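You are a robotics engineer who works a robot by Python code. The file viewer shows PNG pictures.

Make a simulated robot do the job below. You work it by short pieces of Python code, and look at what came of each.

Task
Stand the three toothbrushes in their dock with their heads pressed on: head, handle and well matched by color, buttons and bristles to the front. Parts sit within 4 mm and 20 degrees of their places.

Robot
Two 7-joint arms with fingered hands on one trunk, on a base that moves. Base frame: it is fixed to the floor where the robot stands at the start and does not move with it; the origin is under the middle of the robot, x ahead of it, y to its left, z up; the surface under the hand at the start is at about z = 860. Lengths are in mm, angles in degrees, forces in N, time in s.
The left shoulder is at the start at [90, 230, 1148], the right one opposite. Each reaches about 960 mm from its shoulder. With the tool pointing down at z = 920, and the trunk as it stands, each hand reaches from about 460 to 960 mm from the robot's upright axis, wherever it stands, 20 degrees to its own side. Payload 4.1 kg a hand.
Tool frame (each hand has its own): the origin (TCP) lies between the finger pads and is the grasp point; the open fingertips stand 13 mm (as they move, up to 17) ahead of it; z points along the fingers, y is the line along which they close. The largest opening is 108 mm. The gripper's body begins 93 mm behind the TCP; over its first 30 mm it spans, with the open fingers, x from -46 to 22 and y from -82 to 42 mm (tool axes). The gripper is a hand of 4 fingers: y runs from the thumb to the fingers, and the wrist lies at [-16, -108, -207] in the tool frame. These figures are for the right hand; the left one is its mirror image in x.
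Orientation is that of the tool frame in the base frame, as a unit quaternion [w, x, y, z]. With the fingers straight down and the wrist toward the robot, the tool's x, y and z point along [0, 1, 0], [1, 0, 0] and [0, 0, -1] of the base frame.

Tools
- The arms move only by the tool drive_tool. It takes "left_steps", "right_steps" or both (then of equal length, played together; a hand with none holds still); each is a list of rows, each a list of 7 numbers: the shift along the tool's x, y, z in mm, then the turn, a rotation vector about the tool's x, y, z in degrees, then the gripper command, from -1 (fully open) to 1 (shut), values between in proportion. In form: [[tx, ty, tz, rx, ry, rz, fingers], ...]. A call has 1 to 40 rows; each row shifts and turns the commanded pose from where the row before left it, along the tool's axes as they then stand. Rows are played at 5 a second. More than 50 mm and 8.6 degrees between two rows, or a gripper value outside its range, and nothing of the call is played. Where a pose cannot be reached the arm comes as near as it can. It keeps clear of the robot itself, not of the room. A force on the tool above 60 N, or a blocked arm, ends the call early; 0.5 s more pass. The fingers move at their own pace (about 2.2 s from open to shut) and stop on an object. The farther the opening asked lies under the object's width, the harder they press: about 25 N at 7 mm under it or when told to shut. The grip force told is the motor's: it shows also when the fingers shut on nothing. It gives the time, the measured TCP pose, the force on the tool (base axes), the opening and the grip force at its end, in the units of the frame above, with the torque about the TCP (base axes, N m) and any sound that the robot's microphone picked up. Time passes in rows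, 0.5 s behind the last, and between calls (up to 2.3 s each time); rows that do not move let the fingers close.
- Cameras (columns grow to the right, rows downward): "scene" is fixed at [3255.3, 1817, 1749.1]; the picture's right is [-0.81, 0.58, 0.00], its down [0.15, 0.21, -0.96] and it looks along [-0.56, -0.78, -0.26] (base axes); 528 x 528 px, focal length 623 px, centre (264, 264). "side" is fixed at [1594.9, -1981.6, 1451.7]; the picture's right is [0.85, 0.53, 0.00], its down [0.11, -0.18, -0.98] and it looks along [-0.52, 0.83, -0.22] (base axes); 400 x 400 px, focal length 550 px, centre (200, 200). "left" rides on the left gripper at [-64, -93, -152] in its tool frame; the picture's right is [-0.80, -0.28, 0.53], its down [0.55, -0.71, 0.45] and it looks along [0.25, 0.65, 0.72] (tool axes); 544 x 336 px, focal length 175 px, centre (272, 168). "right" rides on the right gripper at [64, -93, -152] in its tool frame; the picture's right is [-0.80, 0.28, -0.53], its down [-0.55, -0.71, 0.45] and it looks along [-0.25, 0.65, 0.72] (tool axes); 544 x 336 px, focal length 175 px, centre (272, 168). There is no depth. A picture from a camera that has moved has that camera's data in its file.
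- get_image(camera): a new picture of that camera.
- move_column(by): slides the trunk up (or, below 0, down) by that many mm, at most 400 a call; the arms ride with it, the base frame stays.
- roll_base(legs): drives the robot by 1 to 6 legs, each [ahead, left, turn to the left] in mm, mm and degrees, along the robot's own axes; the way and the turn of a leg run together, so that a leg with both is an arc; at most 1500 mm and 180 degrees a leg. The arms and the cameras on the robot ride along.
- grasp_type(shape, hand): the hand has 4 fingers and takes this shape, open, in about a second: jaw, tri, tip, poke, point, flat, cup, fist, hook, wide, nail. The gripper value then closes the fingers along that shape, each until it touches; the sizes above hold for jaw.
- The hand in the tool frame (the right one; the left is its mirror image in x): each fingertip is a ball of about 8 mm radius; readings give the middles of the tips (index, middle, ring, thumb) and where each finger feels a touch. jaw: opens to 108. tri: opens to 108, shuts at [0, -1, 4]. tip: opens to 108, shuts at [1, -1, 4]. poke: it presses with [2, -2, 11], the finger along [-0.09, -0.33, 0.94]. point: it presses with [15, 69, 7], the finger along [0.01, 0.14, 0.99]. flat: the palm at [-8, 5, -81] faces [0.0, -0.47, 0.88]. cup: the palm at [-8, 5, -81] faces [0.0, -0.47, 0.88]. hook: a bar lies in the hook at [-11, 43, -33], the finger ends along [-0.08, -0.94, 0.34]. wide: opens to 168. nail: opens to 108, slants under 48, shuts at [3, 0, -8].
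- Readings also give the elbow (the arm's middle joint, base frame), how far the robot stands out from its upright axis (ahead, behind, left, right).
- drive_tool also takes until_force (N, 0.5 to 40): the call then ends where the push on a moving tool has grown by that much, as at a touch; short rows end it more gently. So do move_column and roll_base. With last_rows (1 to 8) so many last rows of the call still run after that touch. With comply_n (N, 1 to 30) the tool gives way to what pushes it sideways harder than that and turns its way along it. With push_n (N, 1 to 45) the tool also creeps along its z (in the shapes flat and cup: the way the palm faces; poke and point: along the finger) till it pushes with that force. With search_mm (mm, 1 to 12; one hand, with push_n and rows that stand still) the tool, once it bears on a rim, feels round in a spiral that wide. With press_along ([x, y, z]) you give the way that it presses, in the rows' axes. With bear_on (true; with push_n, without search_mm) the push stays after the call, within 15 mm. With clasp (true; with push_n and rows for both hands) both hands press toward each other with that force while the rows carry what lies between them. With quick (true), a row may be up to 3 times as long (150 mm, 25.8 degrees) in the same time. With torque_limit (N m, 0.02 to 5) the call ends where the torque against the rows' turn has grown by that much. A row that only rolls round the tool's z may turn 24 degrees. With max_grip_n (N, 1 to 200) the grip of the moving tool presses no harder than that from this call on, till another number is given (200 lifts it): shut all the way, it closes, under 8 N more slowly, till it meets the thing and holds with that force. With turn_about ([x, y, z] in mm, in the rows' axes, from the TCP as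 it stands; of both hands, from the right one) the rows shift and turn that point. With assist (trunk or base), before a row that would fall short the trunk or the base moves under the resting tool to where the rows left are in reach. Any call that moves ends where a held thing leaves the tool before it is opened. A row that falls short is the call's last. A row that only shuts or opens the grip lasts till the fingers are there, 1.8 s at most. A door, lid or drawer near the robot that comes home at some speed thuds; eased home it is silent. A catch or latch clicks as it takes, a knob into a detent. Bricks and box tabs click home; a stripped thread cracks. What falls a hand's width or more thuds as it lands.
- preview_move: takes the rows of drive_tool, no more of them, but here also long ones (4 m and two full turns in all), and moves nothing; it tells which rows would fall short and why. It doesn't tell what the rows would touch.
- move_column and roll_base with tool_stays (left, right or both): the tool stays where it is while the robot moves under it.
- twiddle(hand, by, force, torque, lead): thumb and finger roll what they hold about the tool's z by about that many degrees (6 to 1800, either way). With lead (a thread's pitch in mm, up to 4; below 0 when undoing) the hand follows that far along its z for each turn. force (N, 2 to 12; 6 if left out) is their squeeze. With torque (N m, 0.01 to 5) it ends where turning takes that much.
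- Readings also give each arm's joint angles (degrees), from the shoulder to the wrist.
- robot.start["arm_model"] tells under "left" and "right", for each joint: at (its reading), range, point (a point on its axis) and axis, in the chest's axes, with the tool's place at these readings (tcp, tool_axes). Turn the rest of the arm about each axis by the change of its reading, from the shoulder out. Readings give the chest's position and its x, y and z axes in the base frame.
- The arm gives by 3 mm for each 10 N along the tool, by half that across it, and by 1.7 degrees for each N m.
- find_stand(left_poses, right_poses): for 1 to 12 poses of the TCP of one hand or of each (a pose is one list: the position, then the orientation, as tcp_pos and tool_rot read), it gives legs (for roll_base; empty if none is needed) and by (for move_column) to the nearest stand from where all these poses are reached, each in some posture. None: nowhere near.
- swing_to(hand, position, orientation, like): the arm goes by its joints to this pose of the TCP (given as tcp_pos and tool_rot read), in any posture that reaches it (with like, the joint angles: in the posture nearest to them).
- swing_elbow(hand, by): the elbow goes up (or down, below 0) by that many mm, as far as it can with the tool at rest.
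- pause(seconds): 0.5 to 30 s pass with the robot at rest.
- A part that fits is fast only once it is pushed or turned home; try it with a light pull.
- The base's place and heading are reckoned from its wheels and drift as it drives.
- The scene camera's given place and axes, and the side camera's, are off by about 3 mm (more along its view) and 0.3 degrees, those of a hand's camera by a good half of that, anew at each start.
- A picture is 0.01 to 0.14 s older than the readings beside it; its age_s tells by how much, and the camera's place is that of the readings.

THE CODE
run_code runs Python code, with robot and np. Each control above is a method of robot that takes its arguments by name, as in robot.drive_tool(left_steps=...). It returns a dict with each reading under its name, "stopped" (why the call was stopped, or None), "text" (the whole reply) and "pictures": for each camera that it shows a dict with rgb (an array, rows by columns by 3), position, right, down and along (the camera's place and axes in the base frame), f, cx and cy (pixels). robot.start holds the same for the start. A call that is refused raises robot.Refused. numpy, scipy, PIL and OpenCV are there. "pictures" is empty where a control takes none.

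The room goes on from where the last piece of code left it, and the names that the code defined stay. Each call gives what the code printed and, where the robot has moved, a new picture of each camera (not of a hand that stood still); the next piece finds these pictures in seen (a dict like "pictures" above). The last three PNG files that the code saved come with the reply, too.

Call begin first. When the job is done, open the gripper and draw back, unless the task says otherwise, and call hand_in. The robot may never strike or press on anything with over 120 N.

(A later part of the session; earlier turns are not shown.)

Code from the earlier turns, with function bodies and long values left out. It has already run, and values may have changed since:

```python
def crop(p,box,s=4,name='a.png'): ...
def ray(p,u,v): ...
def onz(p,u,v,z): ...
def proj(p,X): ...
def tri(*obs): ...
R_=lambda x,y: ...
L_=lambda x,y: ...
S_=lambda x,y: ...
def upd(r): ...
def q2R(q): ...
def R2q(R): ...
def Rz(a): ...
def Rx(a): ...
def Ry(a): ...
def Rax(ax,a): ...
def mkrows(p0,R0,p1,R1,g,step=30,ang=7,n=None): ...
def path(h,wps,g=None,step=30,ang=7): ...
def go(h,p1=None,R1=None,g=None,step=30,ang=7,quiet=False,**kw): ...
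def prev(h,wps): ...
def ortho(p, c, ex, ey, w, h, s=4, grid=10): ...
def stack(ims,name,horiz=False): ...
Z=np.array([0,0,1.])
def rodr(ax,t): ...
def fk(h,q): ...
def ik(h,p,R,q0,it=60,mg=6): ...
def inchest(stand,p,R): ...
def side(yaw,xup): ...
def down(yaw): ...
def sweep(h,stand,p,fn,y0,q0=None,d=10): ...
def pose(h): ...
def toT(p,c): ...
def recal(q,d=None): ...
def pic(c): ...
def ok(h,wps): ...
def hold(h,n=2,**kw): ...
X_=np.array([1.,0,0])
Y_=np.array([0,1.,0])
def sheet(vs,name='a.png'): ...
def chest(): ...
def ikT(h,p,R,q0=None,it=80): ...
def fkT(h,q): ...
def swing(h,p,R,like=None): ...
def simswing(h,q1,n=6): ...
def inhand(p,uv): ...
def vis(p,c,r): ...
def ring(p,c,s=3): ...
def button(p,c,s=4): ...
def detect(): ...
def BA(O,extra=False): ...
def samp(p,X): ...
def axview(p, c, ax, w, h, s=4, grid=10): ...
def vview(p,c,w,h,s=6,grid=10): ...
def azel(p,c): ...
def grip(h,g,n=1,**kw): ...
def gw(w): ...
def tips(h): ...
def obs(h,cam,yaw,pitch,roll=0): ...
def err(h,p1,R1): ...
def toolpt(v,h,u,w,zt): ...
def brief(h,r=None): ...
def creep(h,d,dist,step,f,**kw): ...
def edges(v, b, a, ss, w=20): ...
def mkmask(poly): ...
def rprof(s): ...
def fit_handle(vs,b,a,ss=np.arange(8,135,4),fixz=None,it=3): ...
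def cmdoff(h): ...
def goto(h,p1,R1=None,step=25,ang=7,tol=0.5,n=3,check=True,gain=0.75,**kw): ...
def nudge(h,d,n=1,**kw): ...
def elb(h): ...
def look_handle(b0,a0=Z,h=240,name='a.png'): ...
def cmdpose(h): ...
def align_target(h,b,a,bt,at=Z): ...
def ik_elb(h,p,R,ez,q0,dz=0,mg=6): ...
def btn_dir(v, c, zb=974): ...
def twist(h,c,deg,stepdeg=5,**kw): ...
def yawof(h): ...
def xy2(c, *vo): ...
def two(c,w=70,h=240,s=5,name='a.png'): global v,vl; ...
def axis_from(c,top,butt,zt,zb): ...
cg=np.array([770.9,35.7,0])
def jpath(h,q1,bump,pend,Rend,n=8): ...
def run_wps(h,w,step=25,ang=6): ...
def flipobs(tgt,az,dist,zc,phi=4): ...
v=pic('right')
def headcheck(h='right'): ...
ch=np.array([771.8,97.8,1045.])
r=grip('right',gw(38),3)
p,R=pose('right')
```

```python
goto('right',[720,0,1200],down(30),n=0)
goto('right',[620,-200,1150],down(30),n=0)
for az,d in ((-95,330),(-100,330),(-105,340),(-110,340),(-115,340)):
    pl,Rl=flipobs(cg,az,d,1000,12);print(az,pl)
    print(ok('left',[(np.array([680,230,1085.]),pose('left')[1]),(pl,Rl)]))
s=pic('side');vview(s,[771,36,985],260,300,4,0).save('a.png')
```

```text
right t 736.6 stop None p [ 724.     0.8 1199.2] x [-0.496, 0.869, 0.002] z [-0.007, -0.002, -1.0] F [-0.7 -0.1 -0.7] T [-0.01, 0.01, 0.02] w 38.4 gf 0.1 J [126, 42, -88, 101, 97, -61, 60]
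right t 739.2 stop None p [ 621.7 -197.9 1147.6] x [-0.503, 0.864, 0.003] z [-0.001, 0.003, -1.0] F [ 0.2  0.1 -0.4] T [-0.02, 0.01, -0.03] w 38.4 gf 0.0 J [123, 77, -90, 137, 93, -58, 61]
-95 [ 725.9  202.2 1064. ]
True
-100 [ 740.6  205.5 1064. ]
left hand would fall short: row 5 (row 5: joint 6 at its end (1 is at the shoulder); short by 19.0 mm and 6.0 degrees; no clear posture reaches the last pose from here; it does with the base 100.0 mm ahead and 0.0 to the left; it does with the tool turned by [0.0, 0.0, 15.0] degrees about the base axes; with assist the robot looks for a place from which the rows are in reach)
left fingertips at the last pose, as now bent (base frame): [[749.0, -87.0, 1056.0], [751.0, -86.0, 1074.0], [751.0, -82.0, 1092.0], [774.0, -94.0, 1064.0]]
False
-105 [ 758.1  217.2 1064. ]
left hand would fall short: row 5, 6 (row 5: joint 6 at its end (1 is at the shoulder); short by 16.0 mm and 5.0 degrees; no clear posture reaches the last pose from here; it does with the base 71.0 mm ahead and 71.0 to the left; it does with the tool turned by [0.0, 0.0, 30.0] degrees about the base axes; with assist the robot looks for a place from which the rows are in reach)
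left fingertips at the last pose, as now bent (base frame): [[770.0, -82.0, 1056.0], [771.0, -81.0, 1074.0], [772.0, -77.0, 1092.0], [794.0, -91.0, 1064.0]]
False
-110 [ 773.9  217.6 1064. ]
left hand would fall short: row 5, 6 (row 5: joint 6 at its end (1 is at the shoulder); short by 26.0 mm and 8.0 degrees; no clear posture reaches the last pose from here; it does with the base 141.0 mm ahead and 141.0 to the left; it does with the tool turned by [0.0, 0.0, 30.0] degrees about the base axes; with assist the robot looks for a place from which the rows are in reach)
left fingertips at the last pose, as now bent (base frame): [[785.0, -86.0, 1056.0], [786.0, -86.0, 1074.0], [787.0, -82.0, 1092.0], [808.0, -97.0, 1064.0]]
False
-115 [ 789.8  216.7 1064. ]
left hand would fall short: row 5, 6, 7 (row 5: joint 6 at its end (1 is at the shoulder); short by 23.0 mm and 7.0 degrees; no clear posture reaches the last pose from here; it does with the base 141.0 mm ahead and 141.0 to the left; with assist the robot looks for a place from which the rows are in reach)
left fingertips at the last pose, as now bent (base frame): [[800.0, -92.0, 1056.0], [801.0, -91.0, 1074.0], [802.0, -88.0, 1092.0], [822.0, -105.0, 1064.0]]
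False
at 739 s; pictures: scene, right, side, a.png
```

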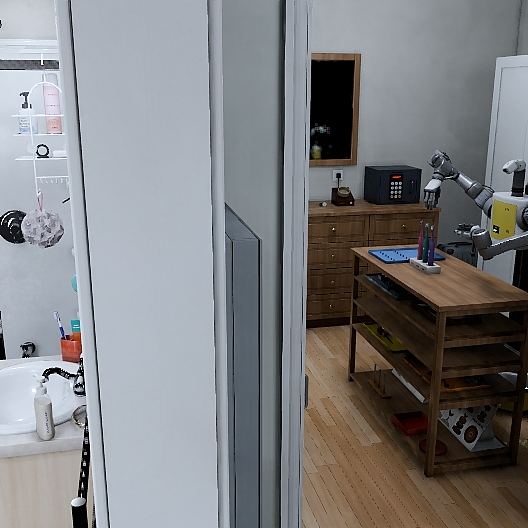

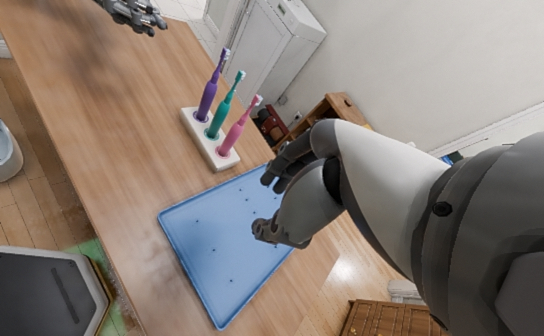

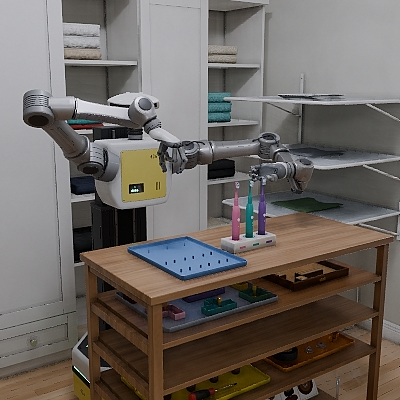

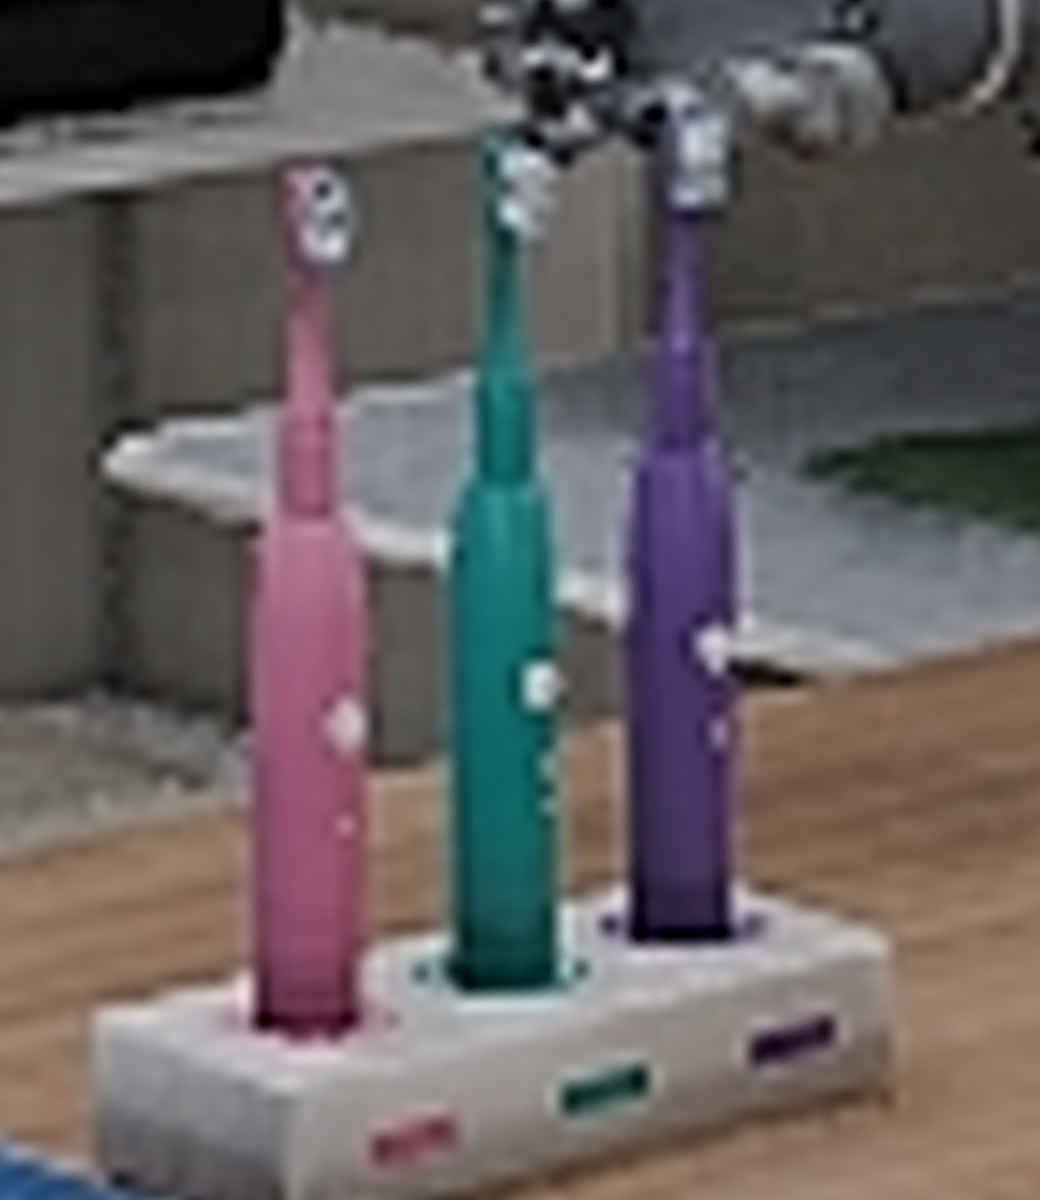

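```python
Rl=pose('left')[1]
goto('left',[650,260,1110],Rl,step=20,n=0,until_force=8)
for tgt in ([600,320,1130],[630,320,1130],[650,300,1130]):
    if ok('left',[(np.array(tgt,float),Rl)]):
        goto('left',tgt,Rl,step=20,n=0,until_force=8);break
grip('left',-1.0,3,max_grip_n=200);grip('right',-1.0,3,max_grip_n=200)
r=robot.pause(seconds=3);print([l for l in r['text'].split('\n') if 'heard' in l or 'opening' in l])
s=pic('side');vview(s,[771,36,985],260,300,3,0).save('a.png')
two([771,36,985],260,300,3,'b.png')
```

```text
left t 743.6 stop None p [ 651.   259.1 1111. ] x [-0.002, 0.002, 1.0] z [0.409, -0.913, 0.003] F [-0.8  0.1 -0.3] T [-0.01, 0.04, -0.01] w 8.7 gf 0.1 J [60, 91, -79, 88, 9, 95, -21]
left t 747.5 stop None p [ 600.6  319.3 1130.1] x [-0.002, 0.002, 1.0] z [0.409, -0.913, 0.003] F [-0.6  0.1 -0.5] T [-0.01, -0.03, 0.0] w 8.7 gf 0.1 J [57, 100, -78, 87, 10, 104, -23]
[]
(41, 42, 469) (-72, 9, 490)
at 755 s; pictures: scene, right, left, side, a.png, b.png
```

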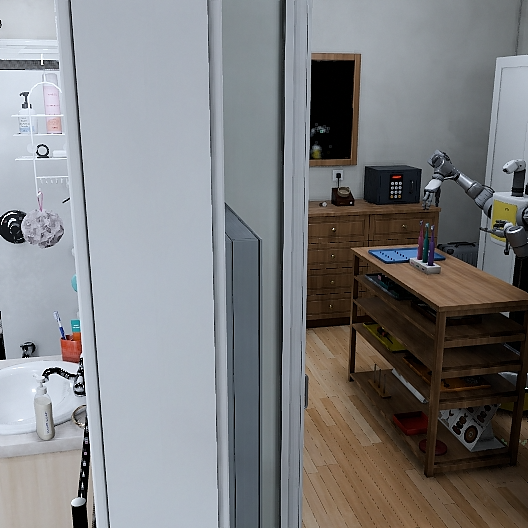

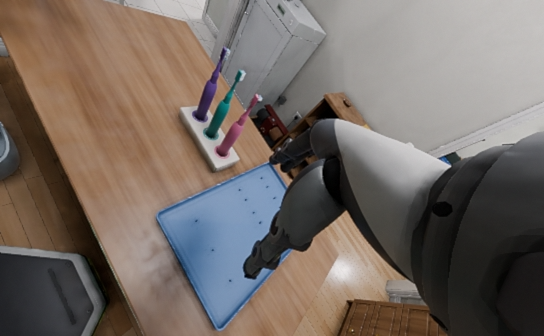

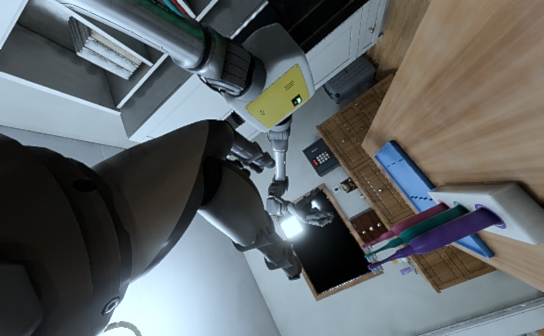

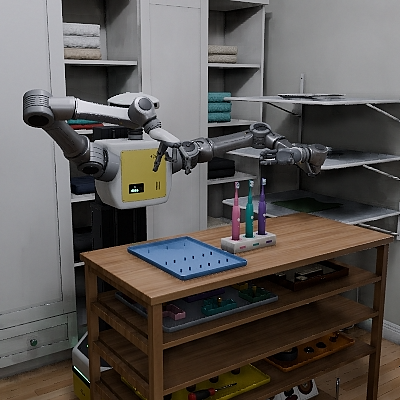

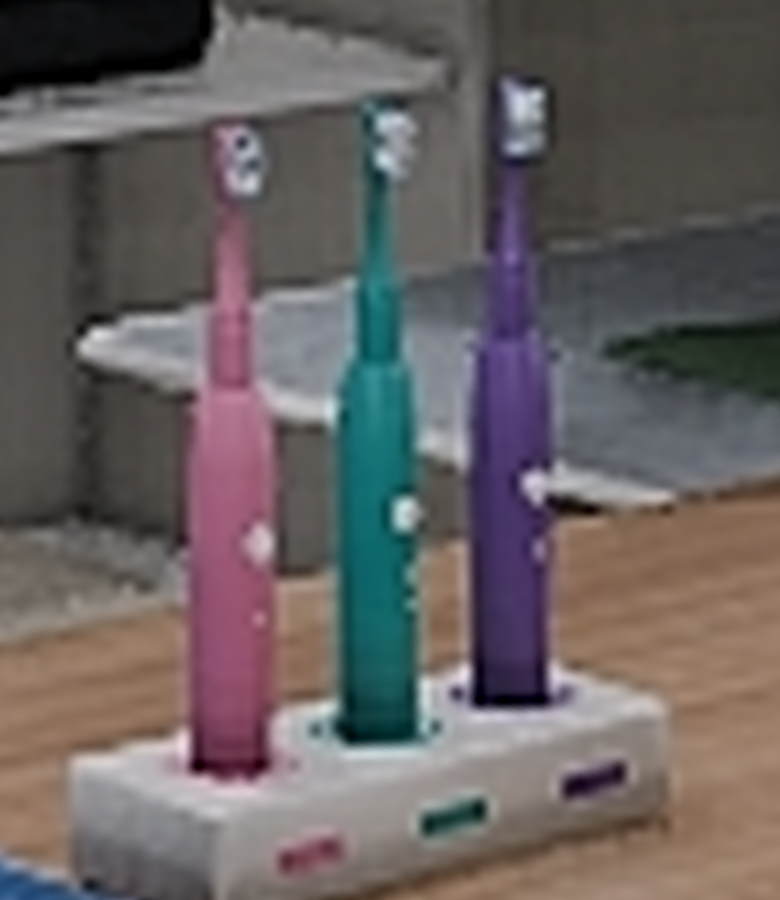

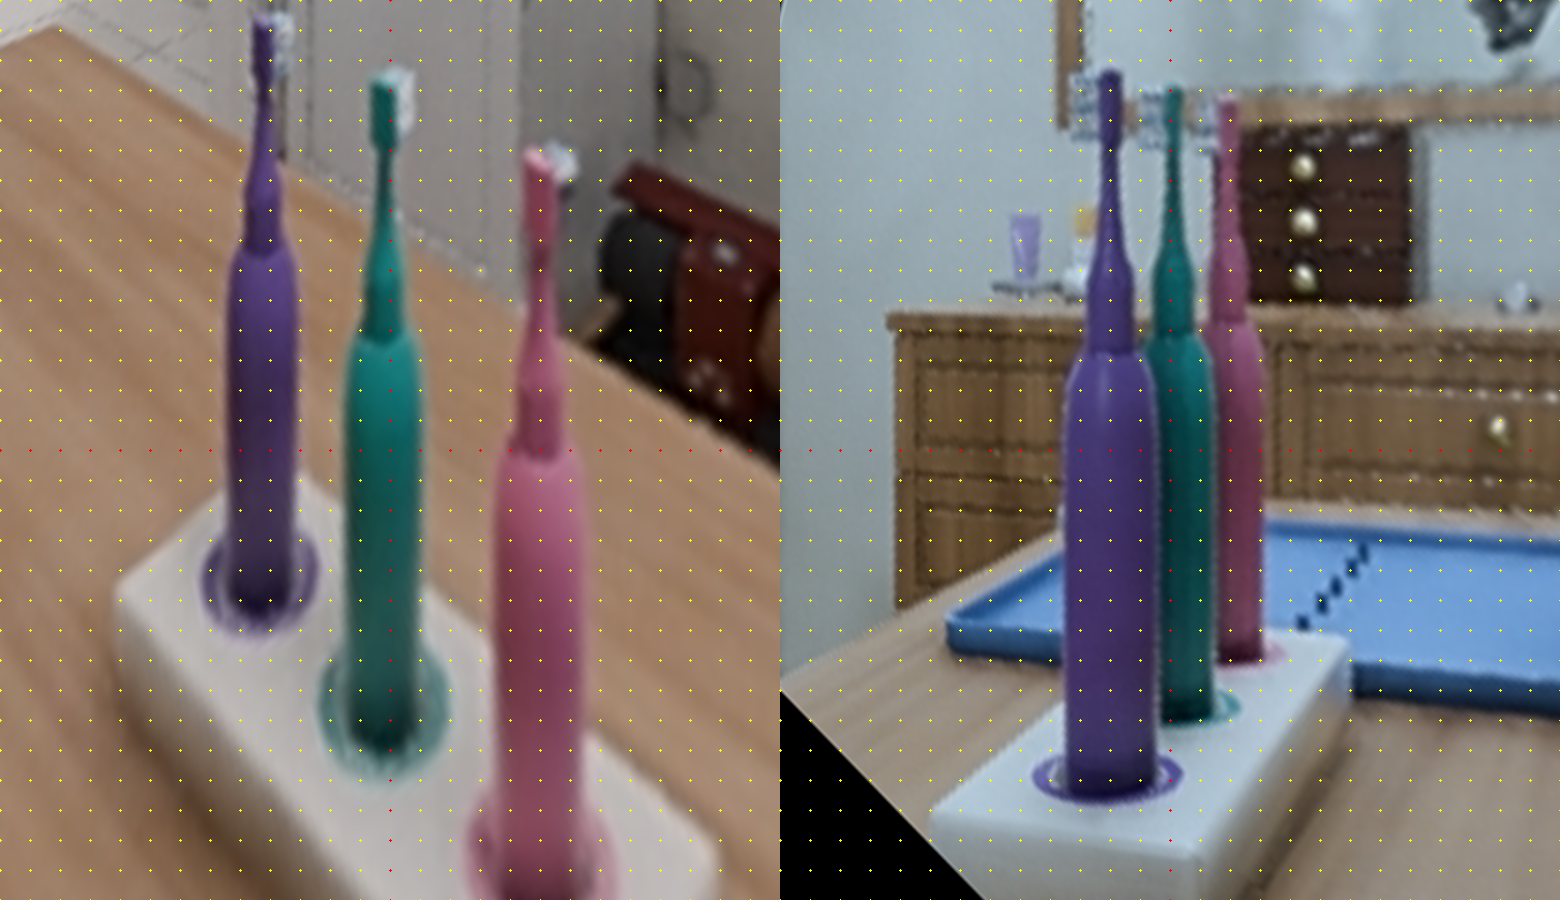

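Request:
hand_in()

```text
Handed in.
```

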